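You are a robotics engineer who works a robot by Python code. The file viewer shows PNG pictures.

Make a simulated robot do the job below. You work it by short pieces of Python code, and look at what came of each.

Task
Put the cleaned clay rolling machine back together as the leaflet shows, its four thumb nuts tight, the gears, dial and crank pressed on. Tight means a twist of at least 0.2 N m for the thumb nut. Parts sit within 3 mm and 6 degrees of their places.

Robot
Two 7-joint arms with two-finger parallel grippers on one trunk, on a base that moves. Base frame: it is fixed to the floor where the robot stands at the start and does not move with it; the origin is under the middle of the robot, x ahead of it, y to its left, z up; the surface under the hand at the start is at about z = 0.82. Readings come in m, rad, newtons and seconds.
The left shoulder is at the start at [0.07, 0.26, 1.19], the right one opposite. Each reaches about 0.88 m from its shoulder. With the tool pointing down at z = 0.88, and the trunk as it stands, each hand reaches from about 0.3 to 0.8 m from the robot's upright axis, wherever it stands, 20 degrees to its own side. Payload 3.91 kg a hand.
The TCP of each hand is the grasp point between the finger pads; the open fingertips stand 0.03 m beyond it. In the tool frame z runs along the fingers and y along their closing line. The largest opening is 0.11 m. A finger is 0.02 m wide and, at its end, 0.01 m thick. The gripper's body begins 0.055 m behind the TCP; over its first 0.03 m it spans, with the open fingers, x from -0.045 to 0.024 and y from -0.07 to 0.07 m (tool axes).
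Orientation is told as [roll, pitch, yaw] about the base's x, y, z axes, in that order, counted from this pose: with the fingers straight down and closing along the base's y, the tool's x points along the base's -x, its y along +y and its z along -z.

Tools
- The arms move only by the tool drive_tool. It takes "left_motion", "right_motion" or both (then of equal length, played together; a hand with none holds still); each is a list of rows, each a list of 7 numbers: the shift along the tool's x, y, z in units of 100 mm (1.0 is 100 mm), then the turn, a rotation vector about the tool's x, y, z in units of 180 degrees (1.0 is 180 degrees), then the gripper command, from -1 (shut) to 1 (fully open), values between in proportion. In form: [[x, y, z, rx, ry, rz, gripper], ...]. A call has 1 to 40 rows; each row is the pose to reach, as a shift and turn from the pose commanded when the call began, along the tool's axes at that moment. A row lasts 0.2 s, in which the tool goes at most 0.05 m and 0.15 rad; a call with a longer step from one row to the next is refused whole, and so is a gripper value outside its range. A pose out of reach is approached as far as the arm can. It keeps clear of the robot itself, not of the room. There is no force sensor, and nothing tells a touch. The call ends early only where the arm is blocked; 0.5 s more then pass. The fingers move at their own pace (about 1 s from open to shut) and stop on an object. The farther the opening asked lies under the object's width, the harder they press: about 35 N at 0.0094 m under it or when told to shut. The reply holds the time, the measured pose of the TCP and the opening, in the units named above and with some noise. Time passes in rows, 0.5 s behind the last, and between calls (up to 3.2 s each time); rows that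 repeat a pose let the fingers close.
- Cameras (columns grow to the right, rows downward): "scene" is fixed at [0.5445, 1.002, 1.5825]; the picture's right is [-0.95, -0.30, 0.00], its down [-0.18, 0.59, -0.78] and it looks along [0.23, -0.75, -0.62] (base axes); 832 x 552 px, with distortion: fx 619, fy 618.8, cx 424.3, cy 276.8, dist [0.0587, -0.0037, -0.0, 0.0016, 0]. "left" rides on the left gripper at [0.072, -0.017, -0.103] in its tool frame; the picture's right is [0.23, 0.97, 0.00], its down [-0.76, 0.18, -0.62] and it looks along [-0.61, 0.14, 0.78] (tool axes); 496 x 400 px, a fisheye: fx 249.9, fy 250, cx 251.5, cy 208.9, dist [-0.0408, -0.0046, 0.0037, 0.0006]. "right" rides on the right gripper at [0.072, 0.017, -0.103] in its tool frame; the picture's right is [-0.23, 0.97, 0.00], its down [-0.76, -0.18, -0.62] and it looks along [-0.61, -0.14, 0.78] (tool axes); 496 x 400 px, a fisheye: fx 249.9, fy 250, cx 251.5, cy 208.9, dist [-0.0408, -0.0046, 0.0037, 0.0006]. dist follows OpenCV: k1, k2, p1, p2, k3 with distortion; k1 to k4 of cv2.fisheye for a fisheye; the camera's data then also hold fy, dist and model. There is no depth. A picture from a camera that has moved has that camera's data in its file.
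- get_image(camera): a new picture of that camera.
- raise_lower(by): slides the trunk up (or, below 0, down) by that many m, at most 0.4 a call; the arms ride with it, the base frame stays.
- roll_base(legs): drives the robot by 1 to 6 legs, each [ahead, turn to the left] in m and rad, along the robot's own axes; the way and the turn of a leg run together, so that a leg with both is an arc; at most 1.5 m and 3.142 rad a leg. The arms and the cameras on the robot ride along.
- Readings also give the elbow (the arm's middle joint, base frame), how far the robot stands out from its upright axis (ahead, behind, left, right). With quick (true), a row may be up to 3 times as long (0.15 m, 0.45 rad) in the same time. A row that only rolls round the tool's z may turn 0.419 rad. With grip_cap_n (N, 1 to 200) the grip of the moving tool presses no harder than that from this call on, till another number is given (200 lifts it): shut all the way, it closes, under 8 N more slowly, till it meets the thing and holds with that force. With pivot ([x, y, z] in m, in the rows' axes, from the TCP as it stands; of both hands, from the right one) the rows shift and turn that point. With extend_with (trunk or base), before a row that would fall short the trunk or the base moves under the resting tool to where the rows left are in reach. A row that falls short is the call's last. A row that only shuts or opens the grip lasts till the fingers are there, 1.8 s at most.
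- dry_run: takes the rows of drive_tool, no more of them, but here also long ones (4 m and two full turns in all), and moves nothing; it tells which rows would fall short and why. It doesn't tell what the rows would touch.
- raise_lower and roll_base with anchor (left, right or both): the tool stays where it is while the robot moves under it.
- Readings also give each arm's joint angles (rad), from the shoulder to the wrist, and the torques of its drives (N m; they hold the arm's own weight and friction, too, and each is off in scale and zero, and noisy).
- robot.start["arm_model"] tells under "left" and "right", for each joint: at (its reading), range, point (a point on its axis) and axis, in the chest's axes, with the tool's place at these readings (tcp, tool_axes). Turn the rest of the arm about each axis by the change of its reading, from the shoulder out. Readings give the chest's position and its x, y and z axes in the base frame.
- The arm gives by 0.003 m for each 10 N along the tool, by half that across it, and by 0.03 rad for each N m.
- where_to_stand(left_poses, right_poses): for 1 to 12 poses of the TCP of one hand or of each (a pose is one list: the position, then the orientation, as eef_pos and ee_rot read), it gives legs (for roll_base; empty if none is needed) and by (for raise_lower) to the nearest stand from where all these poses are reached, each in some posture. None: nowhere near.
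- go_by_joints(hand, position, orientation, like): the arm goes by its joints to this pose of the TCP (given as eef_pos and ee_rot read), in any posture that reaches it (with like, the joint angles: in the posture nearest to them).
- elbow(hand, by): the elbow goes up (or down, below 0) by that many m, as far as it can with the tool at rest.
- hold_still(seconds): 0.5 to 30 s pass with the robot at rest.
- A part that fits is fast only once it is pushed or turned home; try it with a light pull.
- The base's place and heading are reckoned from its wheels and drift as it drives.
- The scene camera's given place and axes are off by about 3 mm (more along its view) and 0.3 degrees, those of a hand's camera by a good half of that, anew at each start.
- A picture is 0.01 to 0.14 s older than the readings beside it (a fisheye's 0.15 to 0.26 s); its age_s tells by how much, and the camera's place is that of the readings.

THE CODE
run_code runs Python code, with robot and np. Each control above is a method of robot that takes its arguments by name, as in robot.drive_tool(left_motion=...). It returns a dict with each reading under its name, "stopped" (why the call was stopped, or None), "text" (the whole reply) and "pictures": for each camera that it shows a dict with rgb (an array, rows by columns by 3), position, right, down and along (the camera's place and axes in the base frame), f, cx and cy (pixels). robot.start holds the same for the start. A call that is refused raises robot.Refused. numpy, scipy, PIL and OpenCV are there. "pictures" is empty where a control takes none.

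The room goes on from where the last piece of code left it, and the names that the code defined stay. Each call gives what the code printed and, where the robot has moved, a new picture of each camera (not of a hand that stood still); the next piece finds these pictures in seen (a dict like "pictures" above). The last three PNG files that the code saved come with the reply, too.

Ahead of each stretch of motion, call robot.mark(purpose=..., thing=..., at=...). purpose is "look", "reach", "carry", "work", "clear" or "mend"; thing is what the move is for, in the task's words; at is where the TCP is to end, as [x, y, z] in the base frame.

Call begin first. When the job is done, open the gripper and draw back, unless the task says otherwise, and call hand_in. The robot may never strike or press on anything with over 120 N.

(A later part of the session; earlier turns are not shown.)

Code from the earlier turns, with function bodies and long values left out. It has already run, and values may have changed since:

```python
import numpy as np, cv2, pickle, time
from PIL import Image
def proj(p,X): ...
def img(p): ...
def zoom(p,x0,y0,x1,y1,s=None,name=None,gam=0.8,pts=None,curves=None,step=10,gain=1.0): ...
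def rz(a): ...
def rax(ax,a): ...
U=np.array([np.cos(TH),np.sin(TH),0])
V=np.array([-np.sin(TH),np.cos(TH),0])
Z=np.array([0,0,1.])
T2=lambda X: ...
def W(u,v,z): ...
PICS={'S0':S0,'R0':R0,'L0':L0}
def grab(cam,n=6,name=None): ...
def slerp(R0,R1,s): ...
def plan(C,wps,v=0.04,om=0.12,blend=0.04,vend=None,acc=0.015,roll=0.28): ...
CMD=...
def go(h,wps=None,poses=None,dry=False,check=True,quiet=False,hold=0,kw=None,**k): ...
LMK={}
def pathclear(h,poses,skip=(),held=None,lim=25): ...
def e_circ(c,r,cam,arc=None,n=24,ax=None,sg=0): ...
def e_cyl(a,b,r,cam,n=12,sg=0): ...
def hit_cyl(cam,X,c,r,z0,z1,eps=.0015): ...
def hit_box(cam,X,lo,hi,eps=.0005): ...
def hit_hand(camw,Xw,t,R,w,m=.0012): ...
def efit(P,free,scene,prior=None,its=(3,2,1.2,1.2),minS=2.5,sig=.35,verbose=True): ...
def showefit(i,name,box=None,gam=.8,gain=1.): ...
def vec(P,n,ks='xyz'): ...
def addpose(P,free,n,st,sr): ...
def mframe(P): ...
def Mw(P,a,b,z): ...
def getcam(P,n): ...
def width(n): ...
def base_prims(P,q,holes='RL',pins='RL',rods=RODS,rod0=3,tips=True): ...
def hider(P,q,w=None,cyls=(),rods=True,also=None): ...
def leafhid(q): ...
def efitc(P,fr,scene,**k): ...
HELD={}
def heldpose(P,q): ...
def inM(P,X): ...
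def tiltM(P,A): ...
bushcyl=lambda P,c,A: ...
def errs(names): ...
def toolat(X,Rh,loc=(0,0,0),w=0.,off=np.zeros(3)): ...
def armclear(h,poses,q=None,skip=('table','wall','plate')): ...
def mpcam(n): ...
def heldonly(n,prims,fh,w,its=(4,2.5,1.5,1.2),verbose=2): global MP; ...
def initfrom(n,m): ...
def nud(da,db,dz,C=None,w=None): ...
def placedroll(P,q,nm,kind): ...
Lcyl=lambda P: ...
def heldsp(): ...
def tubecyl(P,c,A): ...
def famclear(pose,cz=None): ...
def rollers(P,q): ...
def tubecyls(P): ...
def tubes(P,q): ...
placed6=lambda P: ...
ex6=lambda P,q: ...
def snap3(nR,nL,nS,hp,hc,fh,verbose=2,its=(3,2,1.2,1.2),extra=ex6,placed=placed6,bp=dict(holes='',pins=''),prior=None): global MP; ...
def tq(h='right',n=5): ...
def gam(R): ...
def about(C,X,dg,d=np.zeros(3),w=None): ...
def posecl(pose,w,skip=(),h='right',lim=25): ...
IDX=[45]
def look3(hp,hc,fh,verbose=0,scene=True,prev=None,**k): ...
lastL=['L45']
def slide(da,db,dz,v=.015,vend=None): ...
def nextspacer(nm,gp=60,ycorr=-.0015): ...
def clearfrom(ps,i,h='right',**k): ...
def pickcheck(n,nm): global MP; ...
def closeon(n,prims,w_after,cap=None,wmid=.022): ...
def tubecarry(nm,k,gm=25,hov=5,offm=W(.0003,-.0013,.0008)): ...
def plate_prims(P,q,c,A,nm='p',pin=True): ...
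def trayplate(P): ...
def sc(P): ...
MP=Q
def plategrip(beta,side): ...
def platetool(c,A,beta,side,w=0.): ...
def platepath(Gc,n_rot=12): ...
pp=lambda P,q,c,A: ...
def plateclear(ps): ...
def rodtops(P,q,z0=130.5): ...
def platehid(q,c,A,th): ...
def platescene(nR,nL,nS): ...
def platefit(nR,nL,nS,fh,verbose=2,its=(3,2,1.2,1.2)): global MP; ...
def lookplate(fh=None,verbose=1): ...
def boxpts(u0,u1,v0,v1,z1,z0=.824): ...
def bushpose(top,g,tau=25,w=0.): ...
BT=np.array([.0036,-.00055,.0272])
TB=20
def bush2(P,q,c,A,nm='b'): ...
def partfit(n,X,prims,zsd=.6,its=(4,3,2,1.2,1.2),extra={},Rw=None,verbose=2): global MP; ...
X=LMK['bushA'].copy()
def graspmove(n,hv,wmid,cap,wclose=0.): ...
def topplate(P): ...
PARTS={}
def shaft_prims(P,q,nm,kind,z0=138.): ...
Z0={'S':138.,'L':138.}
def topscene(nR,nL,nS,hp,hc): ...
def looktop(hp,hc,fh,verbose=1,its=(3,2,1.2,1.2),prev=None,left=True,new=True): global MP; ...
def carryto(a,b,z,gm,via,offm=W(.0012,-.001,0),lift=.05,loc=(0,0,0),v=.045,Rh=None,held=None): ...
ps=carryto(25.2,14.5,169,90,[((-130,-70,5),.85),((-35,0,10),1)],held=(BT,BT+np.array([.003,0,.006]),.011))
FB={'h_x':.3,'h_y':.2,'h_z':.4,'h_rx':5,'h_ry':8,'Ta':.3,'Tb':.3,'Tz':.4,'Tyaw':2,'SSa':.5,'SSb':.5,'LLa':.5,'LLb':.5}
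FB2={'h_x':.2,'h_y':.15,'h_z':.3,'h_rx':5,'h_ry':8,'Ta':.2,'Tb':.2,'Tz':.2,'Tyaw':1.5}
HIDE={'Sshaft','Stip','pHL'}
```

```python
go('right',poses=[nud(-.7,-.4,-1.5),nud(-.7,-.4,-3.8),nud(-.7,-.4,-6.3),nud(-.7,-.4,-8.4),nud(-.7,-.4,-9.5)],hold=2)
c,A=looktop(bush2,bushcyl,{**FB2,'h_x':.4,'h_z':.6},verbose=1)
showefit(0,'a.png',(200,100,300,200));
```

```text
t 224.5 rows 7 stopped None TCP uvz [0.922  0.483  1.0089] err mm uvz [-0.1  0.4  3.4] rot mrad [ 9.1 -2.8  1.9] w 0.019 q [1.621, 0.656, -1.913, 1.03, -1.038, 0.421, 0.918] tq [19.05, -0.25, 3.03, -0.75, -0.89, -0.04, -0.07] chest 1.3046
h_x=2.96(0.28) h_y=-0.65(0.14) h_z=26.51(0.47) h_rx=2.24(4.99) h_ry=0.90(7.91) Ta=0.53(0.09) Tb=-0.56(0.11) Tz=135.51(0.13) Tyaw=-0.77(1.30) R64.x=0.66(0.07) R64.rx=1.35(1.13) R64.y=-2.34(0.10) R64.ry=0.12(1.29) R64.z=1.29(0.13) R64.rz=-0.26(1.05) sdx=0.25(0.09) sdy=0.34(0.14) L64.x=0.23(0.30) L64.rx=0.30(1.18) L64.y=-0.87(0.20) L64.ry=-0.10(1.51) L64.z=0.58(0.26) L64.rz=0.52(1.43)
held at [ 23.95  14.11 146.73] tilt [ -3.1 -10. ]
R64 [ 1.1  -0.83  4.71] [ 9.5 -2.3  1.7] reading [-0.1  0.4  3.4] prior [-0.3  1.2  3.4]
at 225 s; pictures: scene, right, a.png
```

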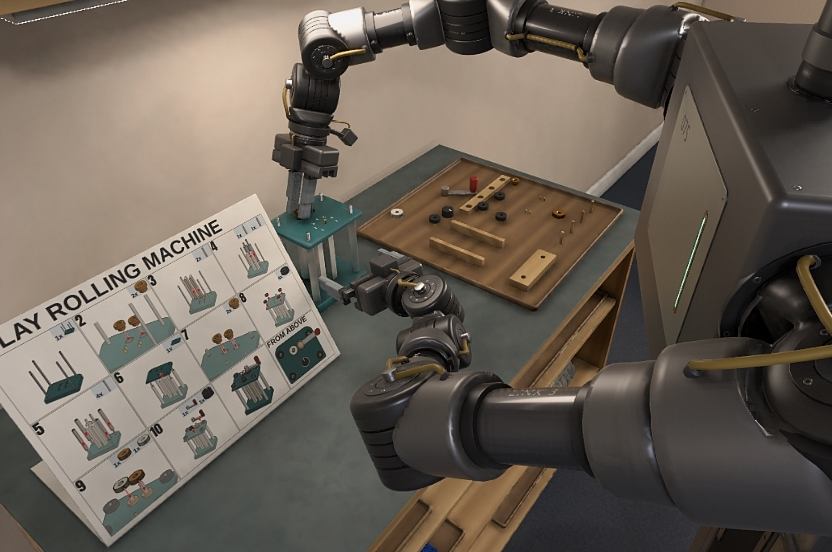

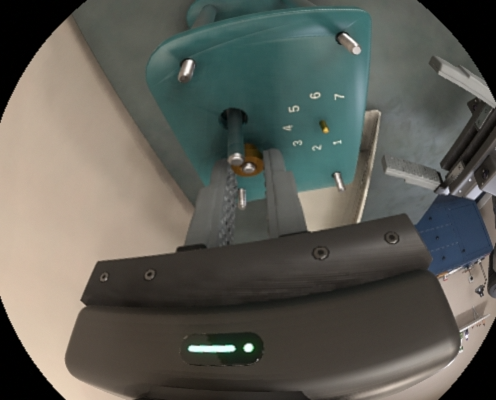

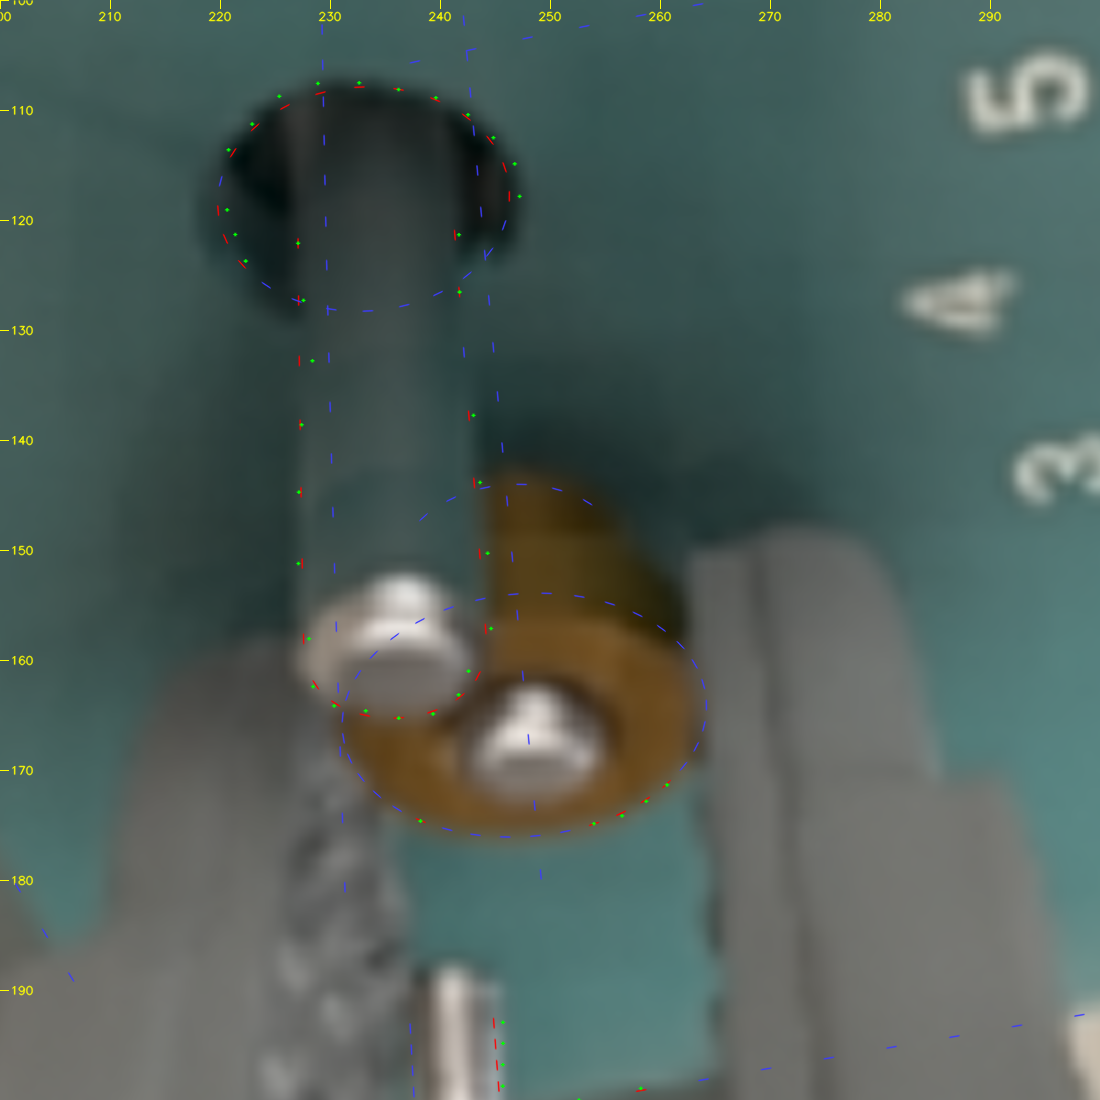

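```python
robot.mark(purpose='mend',thing='bush',at=[float(x) for x in CMD['right'][0]])
go('right',poses=[nud(.2,0,3),nud(.4,0,6.3)],hold=2)
MP['h_ry']=0.
c,A=looktop(bush2,bushcyl,{**FB2,'h_x':1,'h_z':1,'h_ry':60},verbose=2,prev='R63')
showefit(0,'a.png',(200,100,300,200));showefit(2,'c.png',(270,185,340,240));
```

```text
t 226.3 rows 4 stopped None TCP uvz [0.9208 0.4831 1.0112] err mm uvz [-1.7  0.5 -0.6] rot mrad [4.1 1.9 0.6] w 0.019 q [1.627, 0.656, -1.913, 1.035, -1.049, 0.419, 0.92] tq [25.61, -0.88, 7.28, -1.25, 0.33, 0.48, -0.09] chest 1.3061
h_x=2.95(0.53) h_y=-0.66(0.15) h_z=26.36(0.82) h_rx=2.17(4.99) h_ry=-4.43(37.12) Ta=0.56(0.09) Tb=-0.52(0.11) Tz=135.54(0.13) Tyaw=-0.87(1.29) R65.x=1.65(0.07) R65.rx=1.85(1.11) R65.y=-2.16(0.10) R65.ry=-0.24(1.33) R65.z=-0.80(0.13) R65.rz=1.14(1.07) sdx=0.23(0.08) sdy=0.35(0.14) L65.x=-0.34(0.28) L65.rx=-0.40(1.15) L65.y=-0.93(0.19) L65.ry=0.48(1.53) L65.z=-0.57(0.24) L65.rz=0.54(1.42)
   tipNR:10/-0.12/0.14 tipNL:9/0.05/0.58 tipFR:10/0.09/0.18 tipFL:6/-0.46/0.46 TFRbody:13/-0.01/0.17 TFRbot:15/-0.47/0.77 thrNR:13/0.17/0.18 thrNL:14/-0.27/0.33 thrFR:14/-0.33/0.33 thrFL:5/-0.36/0.36 Lshaft:12/-0.35/0.43 Ltip:7/-0.02/0.19 peN:18/0.05/0.10 peF:15/-0.11/0.11 peR:16/0.67/0.67 peL:7/0.27/0.27 pHR:12/-0.66/0.78 ppf:4/0.57/0.57 pps:8/0.29/0.29 ppt:4/0.18/0.18 btop:8/0.02/0.10
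   tipNR:3/-0.50/0.50 tipNL:3/0.14/0.14 eN:14/-0.16/0.16 eR:7/-0.18/0.19 TNLbody:39/-0.16/0.22 TNLbot:8/-0.07/0.08 TFRbody:40/0.49/0.49 TFRbot:8/-0.18/0.18 TNRbody:38/0.43/0.43 TNRbot:9/-0.18/0.24 thrNR:8/0.22/0.22 thrNL:8/-0.00/0.07 Lshaft:1/0.13/0.13 peN:17/-0.16/0.25 peL:18/0.15/0.19
   TFLbody:3/-0.10/0.15 TNLbody:12/0.01/0.14 TNRbody:31/-0.07/0.25 TNRbot:5/0.09/0.25 thrNR:14/0.32/0.32 thrNL:14/-0.08/0.46 thrFR:14/0.69/0.69 thrFL:14/0.31/0.62 peN:18/0.11/0.11 peF:4/0.09/0.09 peR:15/0.28/0.28 peL:14/0.37/0.37 btop:1/0.23/0.23
held at [ 24.57  13.62 147.53] tilt [-5.3 -3.6]
R65 [ 1.38 -1.18 -0.91] [5.1 0.5 0.8] reading [-1.7  0.5 -0.6] prior [-0.9  0.3 -0.1]
at 226 s; pictures: scene, a.png, c.png
```

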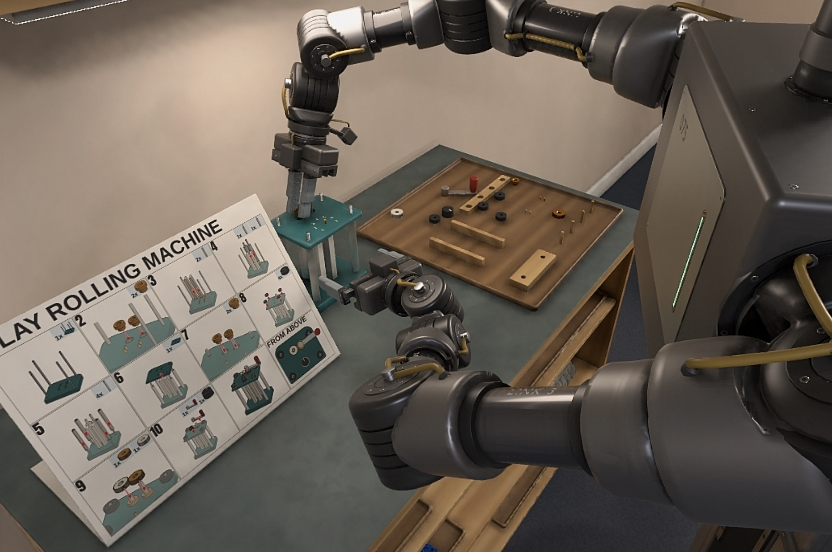

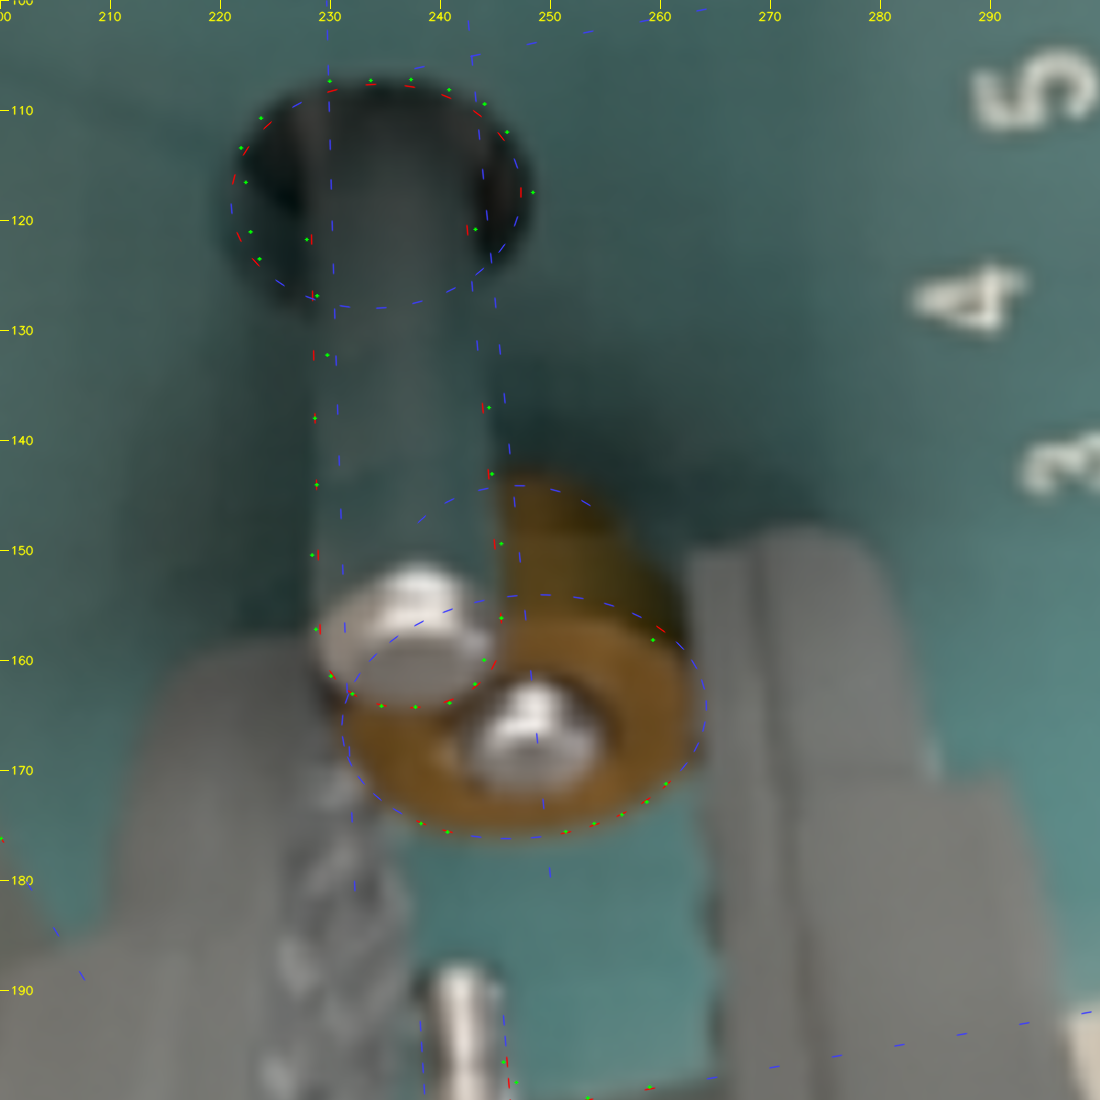

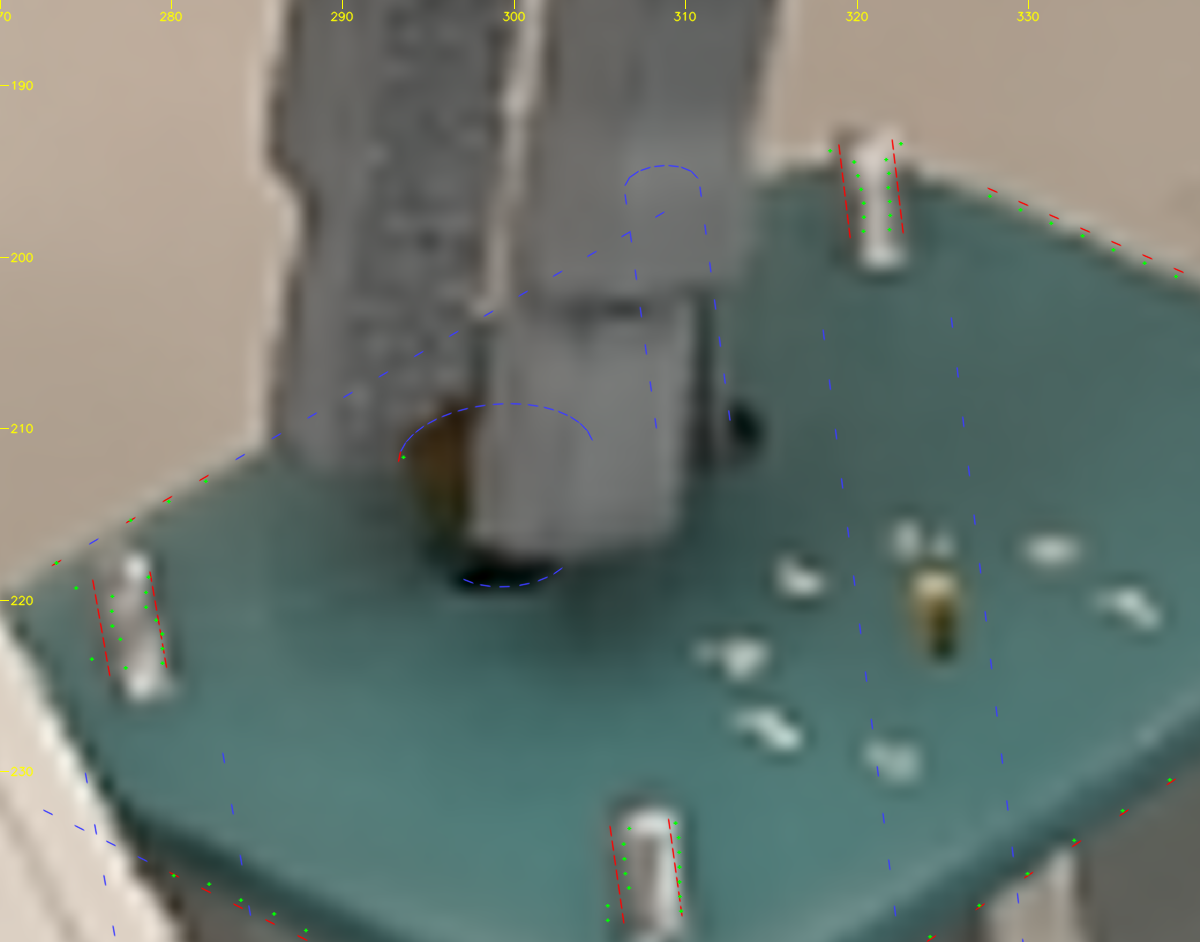

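```python
sv=dict(MP)
def bush3(P,q,c,A,nm='b'):
    cam=q['position']; z=A[:,2]*1e-3
    return {nm+'top':e_circ(c,P['bfr']*1e-3-.0001,cam,None,48,A),nm+'bot':e_circ(c-z*(P['bh']+.3),P['bbr']*1e-3,cam,[135,225],32,A)}
def fitb(n,ry0):
    P0=dict(sv); P0.update(h_ry=ry0,h_x=2.7,h_z=26.0)
    def sc(P):
        q=getcam(P,n); c,A=heldpose(P,q); return [(q,bush3(P,q,c,A),hider(P,q,.019,Lcyl(P)+[('',Mw(P,24.9,-13.8,0),.0046,.9,1.0062)],rods=False))]
    Q=efit(P0,{'h_x':1,'h_y':.2,'h_z':.6,'h_ry':100},sc,its=(2.5,2,1.2,1.2),minS=1.2,verbose=2); q=getcam(Q,n); c,A=heldpose(Q,q)
    print(np.round(inM(Q,c),2),tiltM(Q,A),'bottom',np.round(inM(Q,c-A[:,2]*.0127),2)); return Q
fitb('R63',0); showefit(0,'a.png',(215,130,280,190),gain=1.6)
Q=fitb('R65',-90); Q2=fitb('R65',90)
Q=fitb('R65',-90 ); showefit(0,'b.png',(215,130,280,190),gain=1.6); Q2=fitb('R65',90); showefit(0,'c.png',(215,130,280,190),gain=1.6);
```

```text
h_x=3.50(0.30) h_y=-0.60(0.14) h_z=26.21(0.52) h_ry=-7.42(24.86)
   btop:22/0.00/0.05 bbot:2/-0.61/0.61
[ 25.93  13.36 152.29] [-8.7407 -2.4846] bottom [ 26.04  13.39 139.59]
h_x=3.10(0.36) h_y=-0.63(0.19) h_z=26.13(0.55) h_ry=-11.46(36.29)
   btop:15/0.02/0.12 bbot:3/-0.25/0.25
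[ 24.55  13.4  147.7 ] [-11.8955  -1.1283] bottom [ 24.71  13.41 135.  ]
h_x=3.15(0.36) h_y=-0.72(0.19) h_z=26.10(0.55) h_ry=14.99(36.42)
   btop:16/0.13/0.14 bbot:4/0.07/0.17
[ 24.64  13.33 147.71] [ 12.8836 -10.3661] bottom [ 24.48  13.46 135.01]
h_x=3.10(0.36) h_y=-0.63(0.19) h_z=26.13(0.55) h_ry=-11.46(36.29)
   btop:15/0.02/0.12 bbot:3/-0.25/0.25
[ 24.55  13.4  147.7 ] [-11.8955  -1.1283] bottom [ 24.71  13.41 135.  ]
h_x=3.15(0.36) h_y=-0.72(0.19) h_z=26.10(0.55) h_ry=14.99(36.42)
   btop:16/0.13/0.14 bbot:4/0.07/0.17
[ 24.64  13.33 147.71] [ 12.8836 -10.3661] bottom [ 24.48  13.46 135.01]
at 226 s; pictures: a.png, b.png, c.png
```

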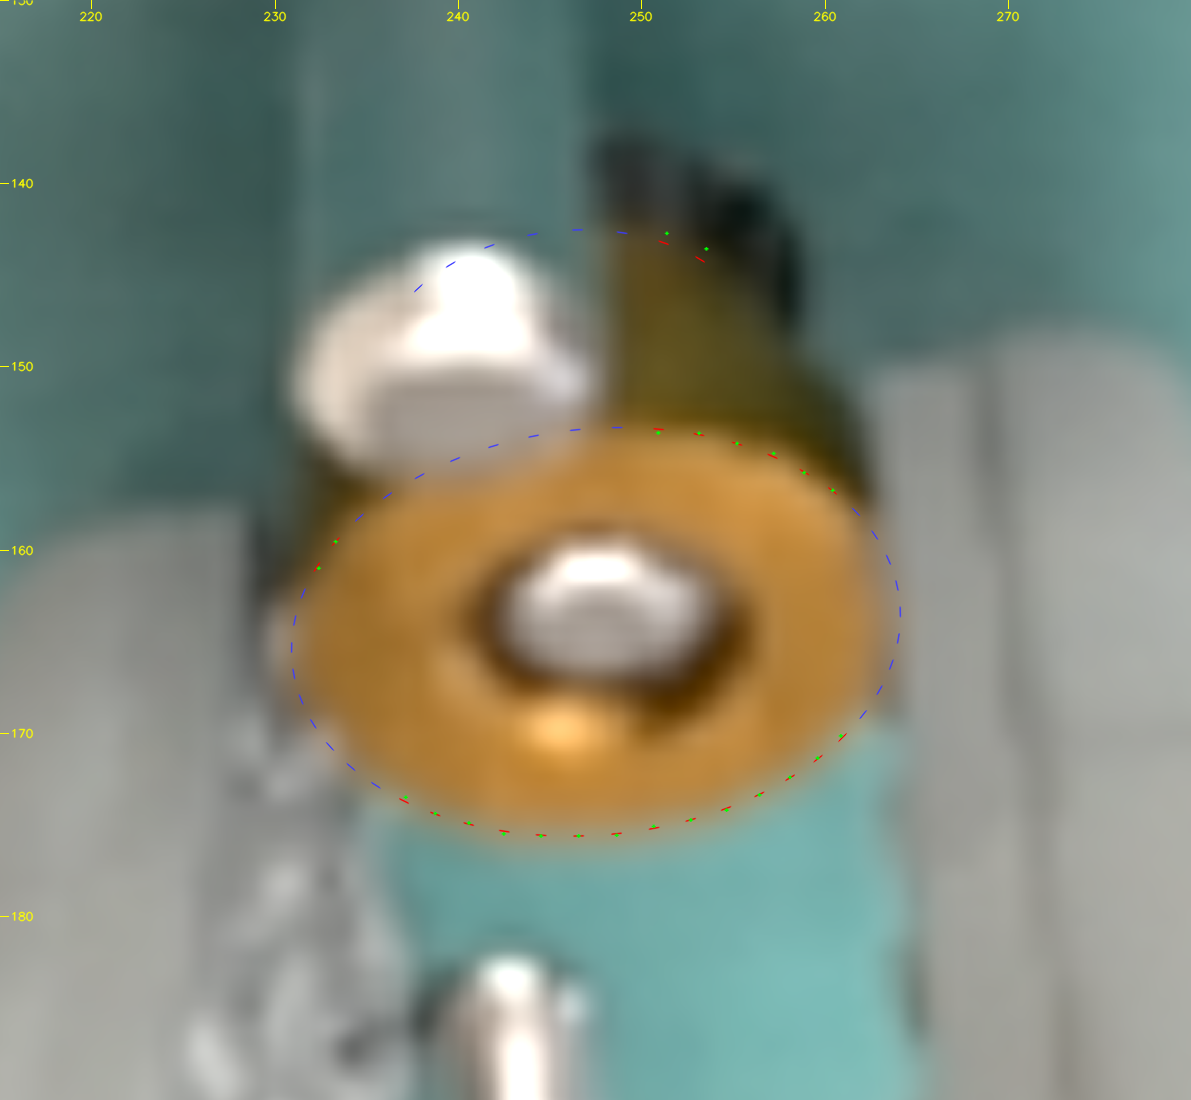

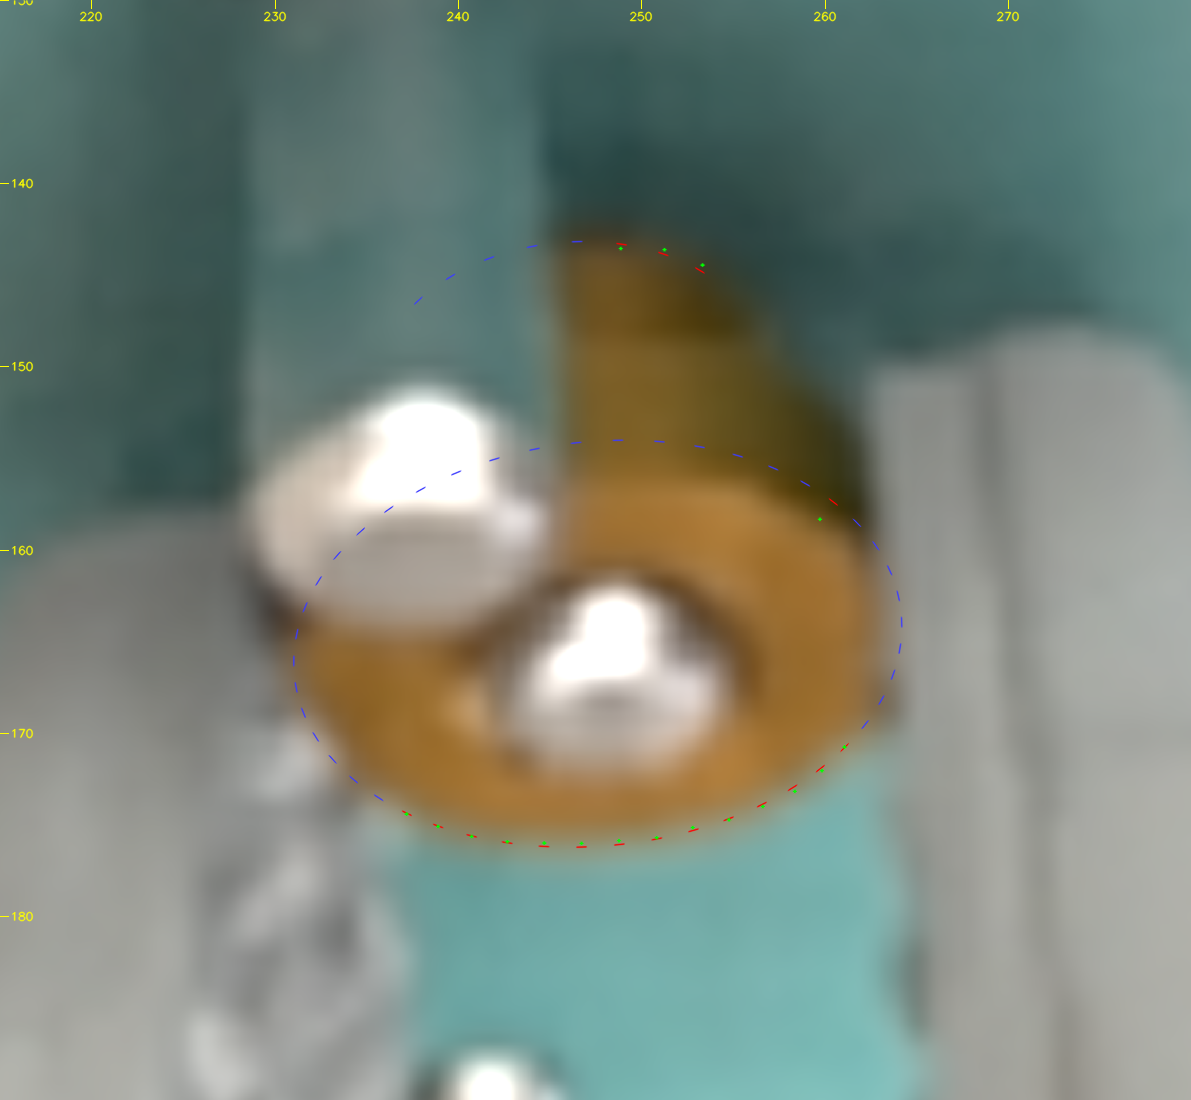

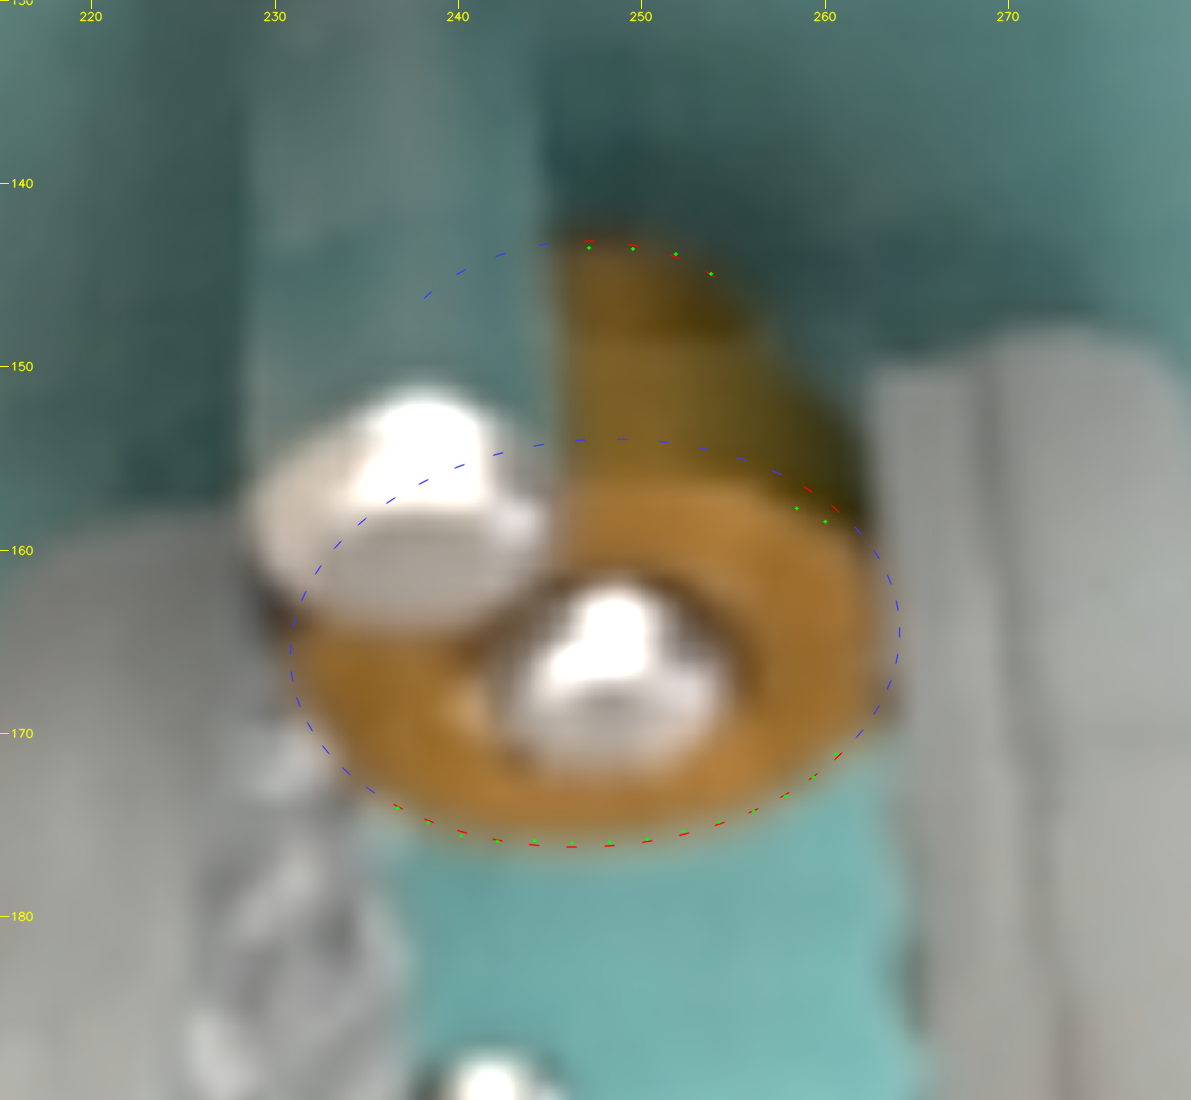

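```python
HELD['R']=rax([0,1,0],np.radians(TB))@np.diag([-1.,1,-1]); print(np.round(getcam(MP,'R65')['T'][1]@HELD['R'],3))
sv=dict(MP); sv.update(h_rx=0.,h_rz=0.)
fitb('R63',0); fitb('P7c',0); fitb('R62',0)
for r0 in (100,-100):
    Q=fitb('R65',r0); showefit(0,'b.png' if r0>0 else 'c.png',(215,130,280,190),gain=1.6)
```

```text
[[ 0.322 -0.947  0.001]
 [ 0.947  0.322 -0.   ]
 [-0.     0.001  1.   ]]
h_x=3.52(0.30) h_y=-0.60(0.14) h_z=26.19(0.54) h_ry=-3.22(16.64)
   btop:22/0.01/0.09 bbot:2/-0.56/0.56
[ 25.93  13.33 152.31] [ 0.8454 -3.0254] bottom [ 25.92  13.37 139.61]
h_x=3.54(0.27) h_y=-0.59(0.13) h_z=25.93(0.52) h_ry=-19.47(12.29)
   btop:30/-0.05/0.09 bbot:8/-0.35/0.35
[-248.61 -217.02    0.67] [ 12.0283 -11.1053] bottom [-248.77 -216.87  -12.03]
h_x=3.50(0.26) h_y=-0.60(0.14) h_z=26.17(0.51) h_ry=-1.73(11.68)
   btop:29/0.05/0.09 bbot:8/-0.03/0.11
[ 25.72  13.42 169.64] [ 1.3691 -0.317 ] bottom [ 25.71  13.43 156.94]
h_x=2.55(0.33) h_y=-0.64(0.16) h_z=25.94(0.55) h_ry=81.77(15.65)
   btop:21/0.00/0.08 bbot:3/-0.35/0.35
[ 24.55  13.84 148.07] [ 0.374  81.8019] bottom [ 24.55  12.81 135.41]
h_x=2.56(0.33) h_y=-0.66(0.16) h_z=25.97(0.55) h_ry=75.89(16.30)
   btop:21/0.03/0.09 bbot:3/-0.37/0.37
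[ 24.57  13.85 148.03] [ 0.4503 75.9424] bottom [ 24.57  12.88 135.37]
at 226 s; pictures: b.png, c.png
```

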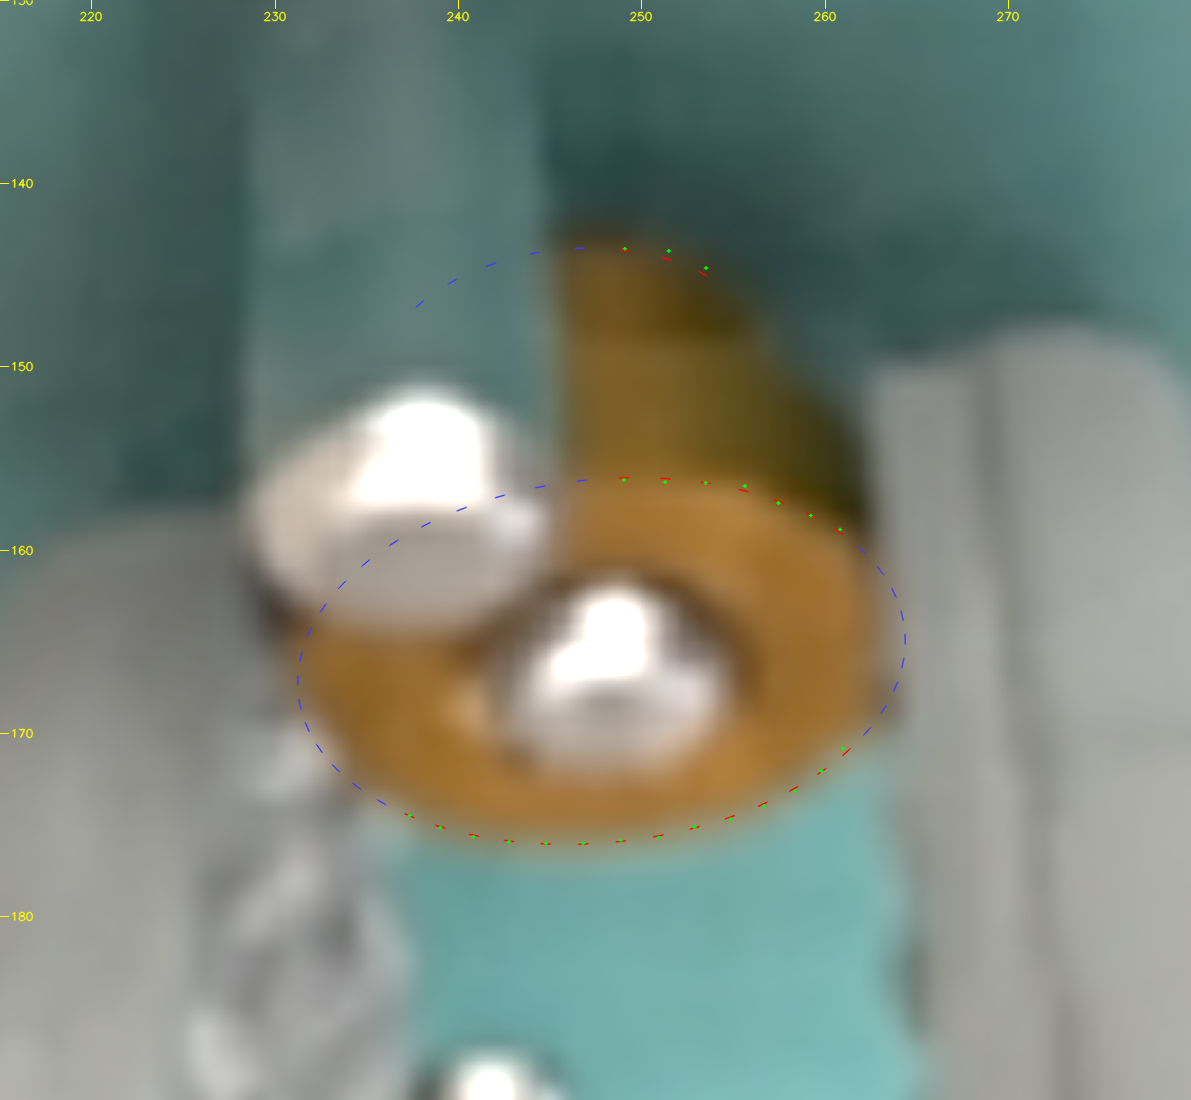

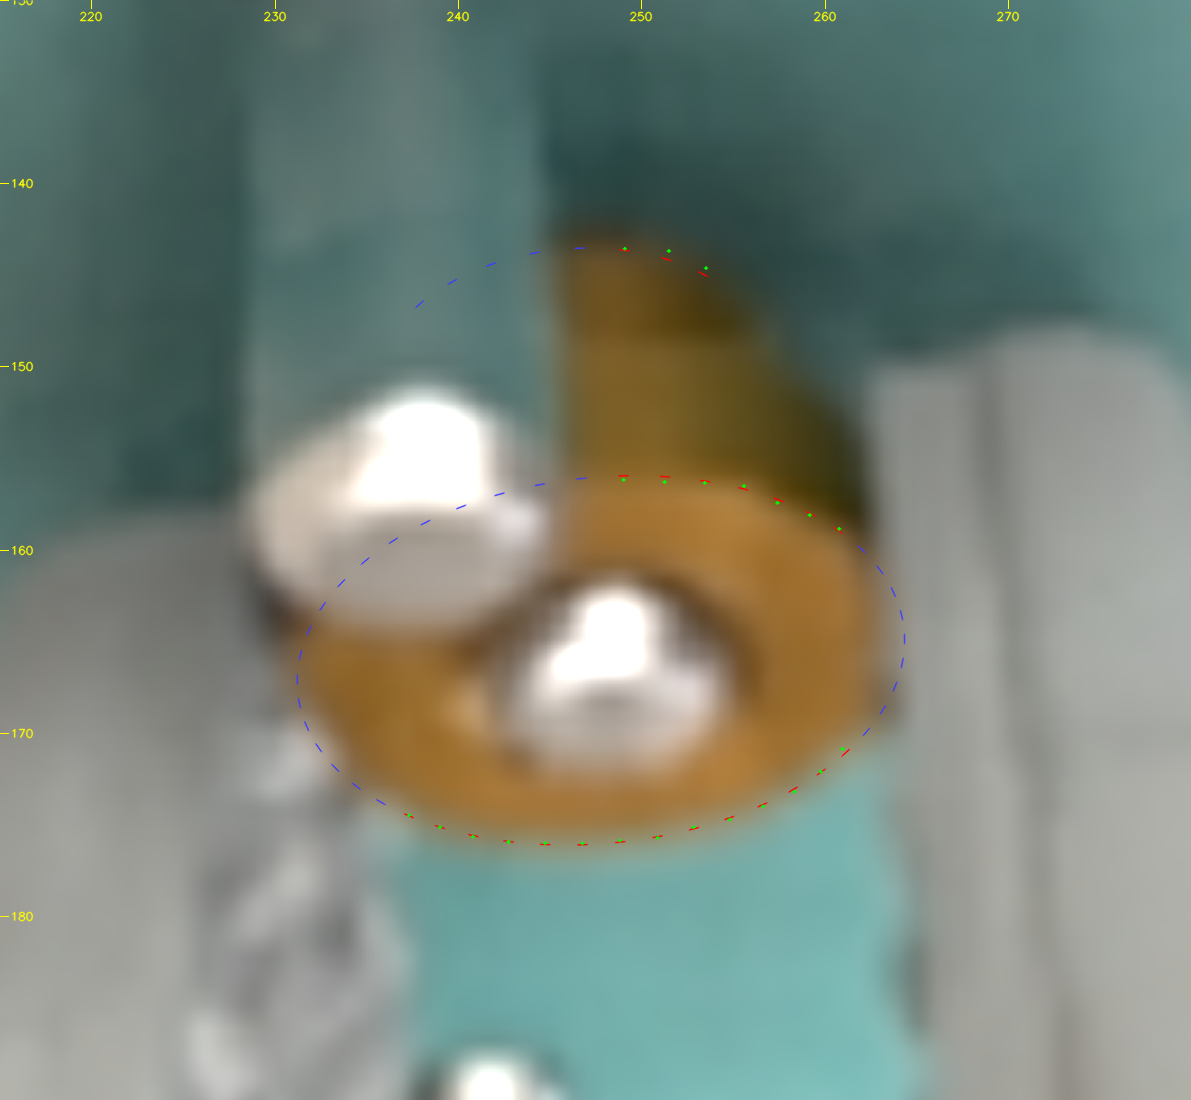

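```python
go('right',poses=[nud(.7,.6,0),nud(.7,.6,-1.2),nud(.7,.6,-1.6),nud(.7,.6,-1.6,w=.025)],hold=2)
HIDE={'Sshaft','Stip','pHL','peR'}
MP.update(U1a=25.3,U1b=13.7,U1z=141.)
grab('right',5,'R66'); grab('scene',8,'S66'); grab('left',4,'L66'); IDX[0]=66; initfrom('R66','R65'); initfrom('L66','L65'); lastL[0]='L66'
zoom(PICS['R66'],200,100,300,200,name='a.png',gain=1.4); zoom(PICS['S66'],270,185,340,240,name='c.png',gain=1.3);
```

```text
t 228.4 rows 6 stopped None TCP uvz [0.9225 0.4829 1.0113] err mm uvz [-0.7 -0.3  1.1] rot mrad [4.1 1.9 0.6] w 0.0248 q [1.625, 0.651, -1.915, 1.023, -1.047, 0.422, 0.915] tq [24.46, -1.12, 6.47, -1.37, 0.27, 0.38, -0.07] chest 1.3061
at 228 s; pictures: scene, right, a.png, c.png
```

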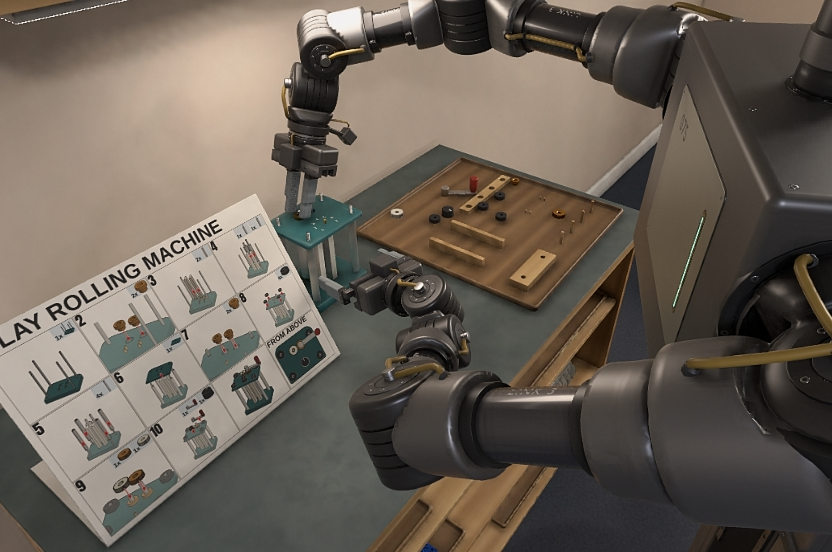

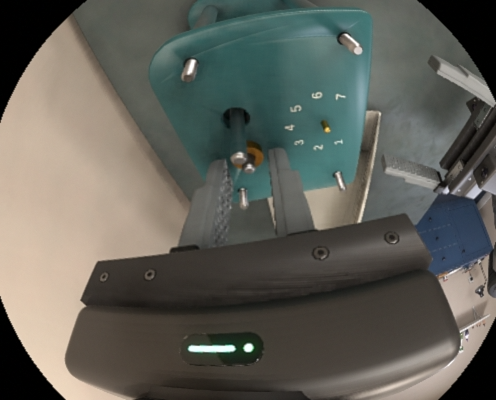

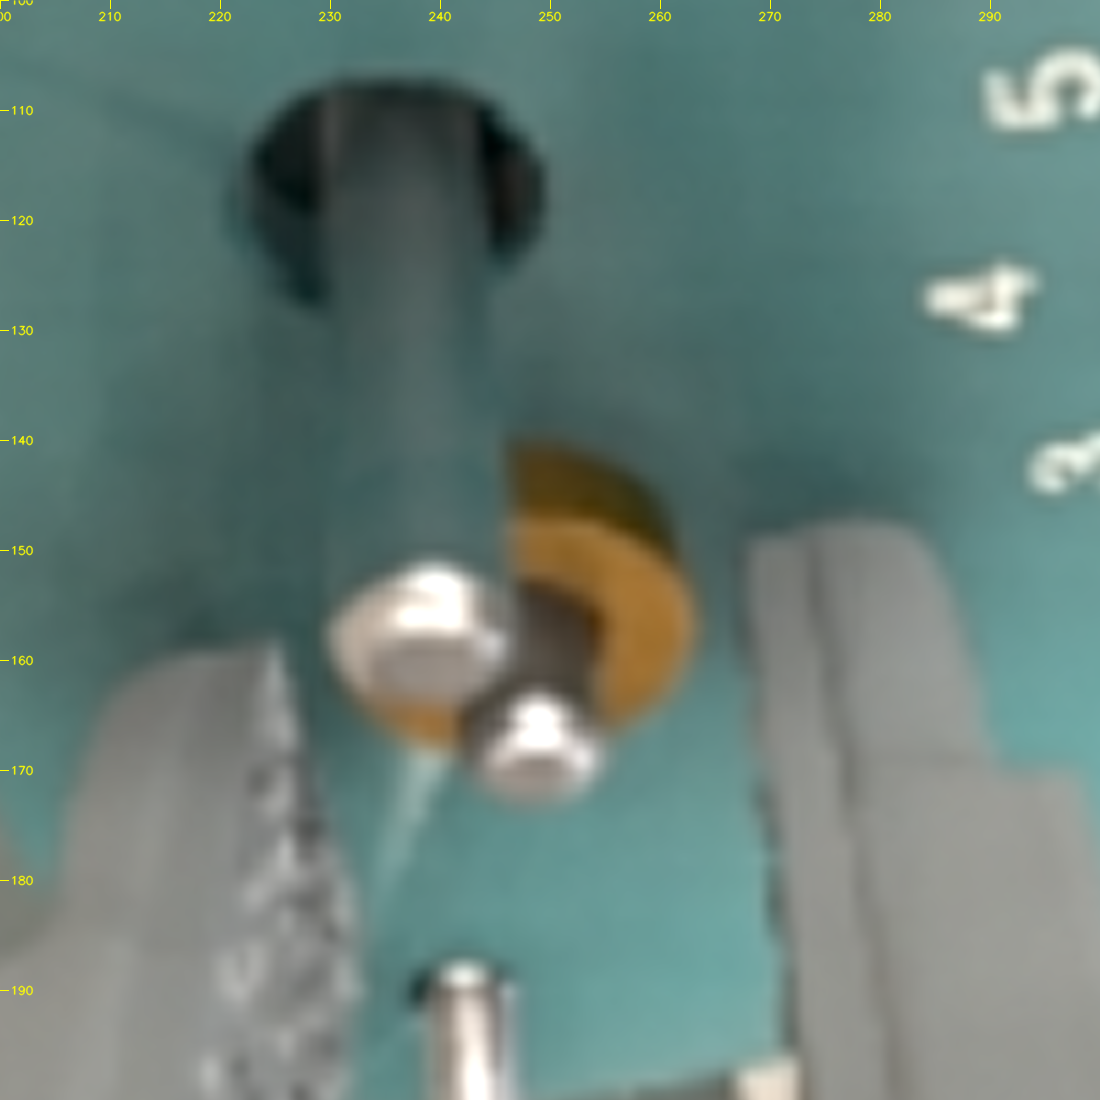

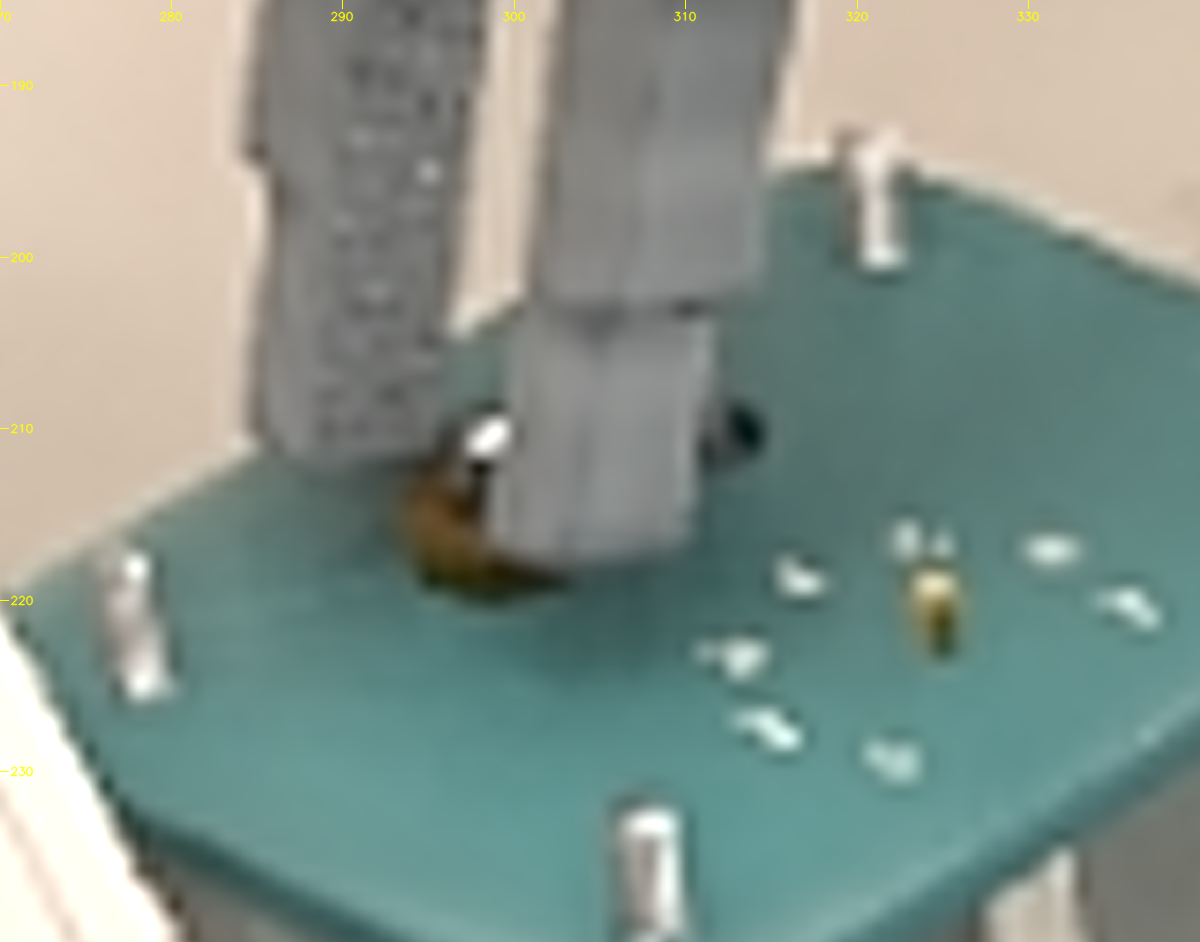

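```python
def ubush(nm):
    def pf(P,q):
        c=Mw(P,P[nm+'a'],P[nm+'b'],P[nm+'z']); cam=q['position']
        if q['cam']=='left': return {}
        return {nm+'top':e_circ(c,P['bfr']*1e-3-.0001,cam,None if q['cam']=='right' else [-80,80],36),nm+'fl':e_circ(c-Z*(P['bft']-.1)*1e-3,P['bfr']*1e-3,cam,[115,245],36)}
    def cf(P):
        c=Mw(P,P[nm+'a'],P[nm+'b'],P[nm+'z']); return [(c,.011,c[2]-.006,c[2])]
    return pf,cf
PARTS['U1']=ubush('U1'); HIDE={'pHL','peR'}; Z0['S']=143.
looktop(None,None,{'U1a':1,'U1b':1,'U1z':2,'SSa':.7,'SSb':.7,'LLa':.5,'LLb':.5,'Ta':.2,'Tb':.3},new=False,verbose=2); showefit(0,'a.png',(200,100,300,200))
def orthoT(q,u0,u1,v0,v1,z,name,res=.0004,gain=1.2):
    vs=np.arange(v1,v0,-res); us=np.arange(u1,u0,-res); Vv,Uu=np.meshgrid(vs,us); X=Uu[...,None]*U+Vv[...,None]*V+Z*z
    uv=proj(q,X).astype(np.float32); o=cv2.remap(img(q),uv[...,0],uv[...,1],cv2.INTER_CUBIC)*gain; o=np.ascontiguousarray((255*(np.clip(o,0,255)/255)**.8).astype(np.uint8))
    for u in np.arange(np.ceil(u0/.02)*.02,u1,.02): y=int((u1-u)/res); cv2.line(o,(0,y),(8,y),(255,255,0),1); cv2.putText(o,'%.0f'%(u*1e3),(10,y+4),0,.38,(255,255,0),1,cv2.LINE_AA)
    for v in np.arange(np.ceil(v0/.02)*.02,v1,.02): x=int((v1-v)/res); cv2.line(o,(x,0),(x,8),(255,255,0),1); cv2.putText(o,'%.0f'%(v*1e3),(x-12,20),0,.38,(255,255,0),1,cv2.LINE_AA)
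    Image.fromarray(o).save(name)
orthoT(getcam(MP,'S66'),.56,.98,-.14,.32,.835,'b.png'); orthoT(getcam(MP,'R23'),.68,.98,-.14,.22,.835,'c.png',res=.0003)
```

```text
U1a=25.26(0.14) U1b=14.21(0.35) U1z=140.63(0.33) SSa=25.05(0.19) SSb=13.82(0.36) LLa=24.87(0.15) LLb=-13.83(0.24) Ta=0.56(0.09) Tb=-0.77(0.13) R66.x=1.04(0.08) R66.rx=1.25(1.09) R66.y=-2.42(0.09) R66.ry=-0.79(1.27) R66.z=-0.11(0.11) R66.rz=0.49(0.98) sdx=0.31(0.08) sdy=0.26(0.13) L66.x=-0.14(0.28) L66.rx=-0.16(1.14) L66.y=-1.04(0.19) L66.ry=0.41(1.53) L66.z=-0.70(0.24) L66.rz=0.54(1.41)
   tipNR:10/-0.05/0.07 tipNL:7/-0.30/0.60 tipFR:10/-0.07/0.32 tipFL:10/-0.07/0.10 TFRbody:13/-0.11/0.15 TFRbot:15/-0.49/0.63 thrNR:12/0.19/0.22 thrNL:14/-0.47/0.47 thrFR:14/-0.20/0.20 thrFL:12/-0.19/0.32 Sshaft:7/-0.15/0.24 Stip:6/0.58/0.58 Lshaft:10/-0.21/0.32 Ltip:7/0.06/0.41 peN:18/0.06/0.10 peF:14/-0.05/0.06 peL:7/0.30/0.30 pHR:16/-0.19/0.47 ppf:4/0.76/0.76 pps:8/0.28/0.28 ppt:4/-0.08/0.09 U1top:15/0.01/0.07 U1fl:6/-0.46/0.46
   tipNR:3/0.13/0.13 tipNL:3/-0.62/0.62 eN:14/-0.12/0.15 eR:7/-0.20/0.21 TNLbody:40/-0.21/0.28 TNLbot:8/-0.01/0.04 TFRbody:40/0.40/0.40 TFRbot:8/-0.16/0.16 TNRbody:38/0.41/0.41 TNRbot:9/-0.13/0.19 thrNR:8/-0.03/0.17 thrNL:8/0.08/0.16 Lshaft:2/-0.54/0.54 peN:17/-0.17/0.23 peL:18/0.03/0.19
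   TFLbody:3/-0.05/0.17 TNLbody:12/0.08/0.12 TNRbody:31/0.10/0.22 TNRbot:5/0.27/0.27 thrNR:13/0.43/0.43 thrNL:14/-0.01/0.39 thrFR:14/0.71/0.71 thrFL:13/0.64/0.64 Sshaft:7/0.71/0.71 Stip:4/1.07/1.07 peN:18/0.04/0.06 peF:4/0.11/0.11 peL:14/0.20/0.22 U1top:5/-0.13/0.13 U1fl:9/-0.10/0.10
R66 [ 1.26 -1.9   0.72] [5.2 0.5 2.1] reading [-0.7 -0.3  1.1] prior [-0.5  0.1  0.8]
at 228 s; pictures: a.png, b.png, c.png
```

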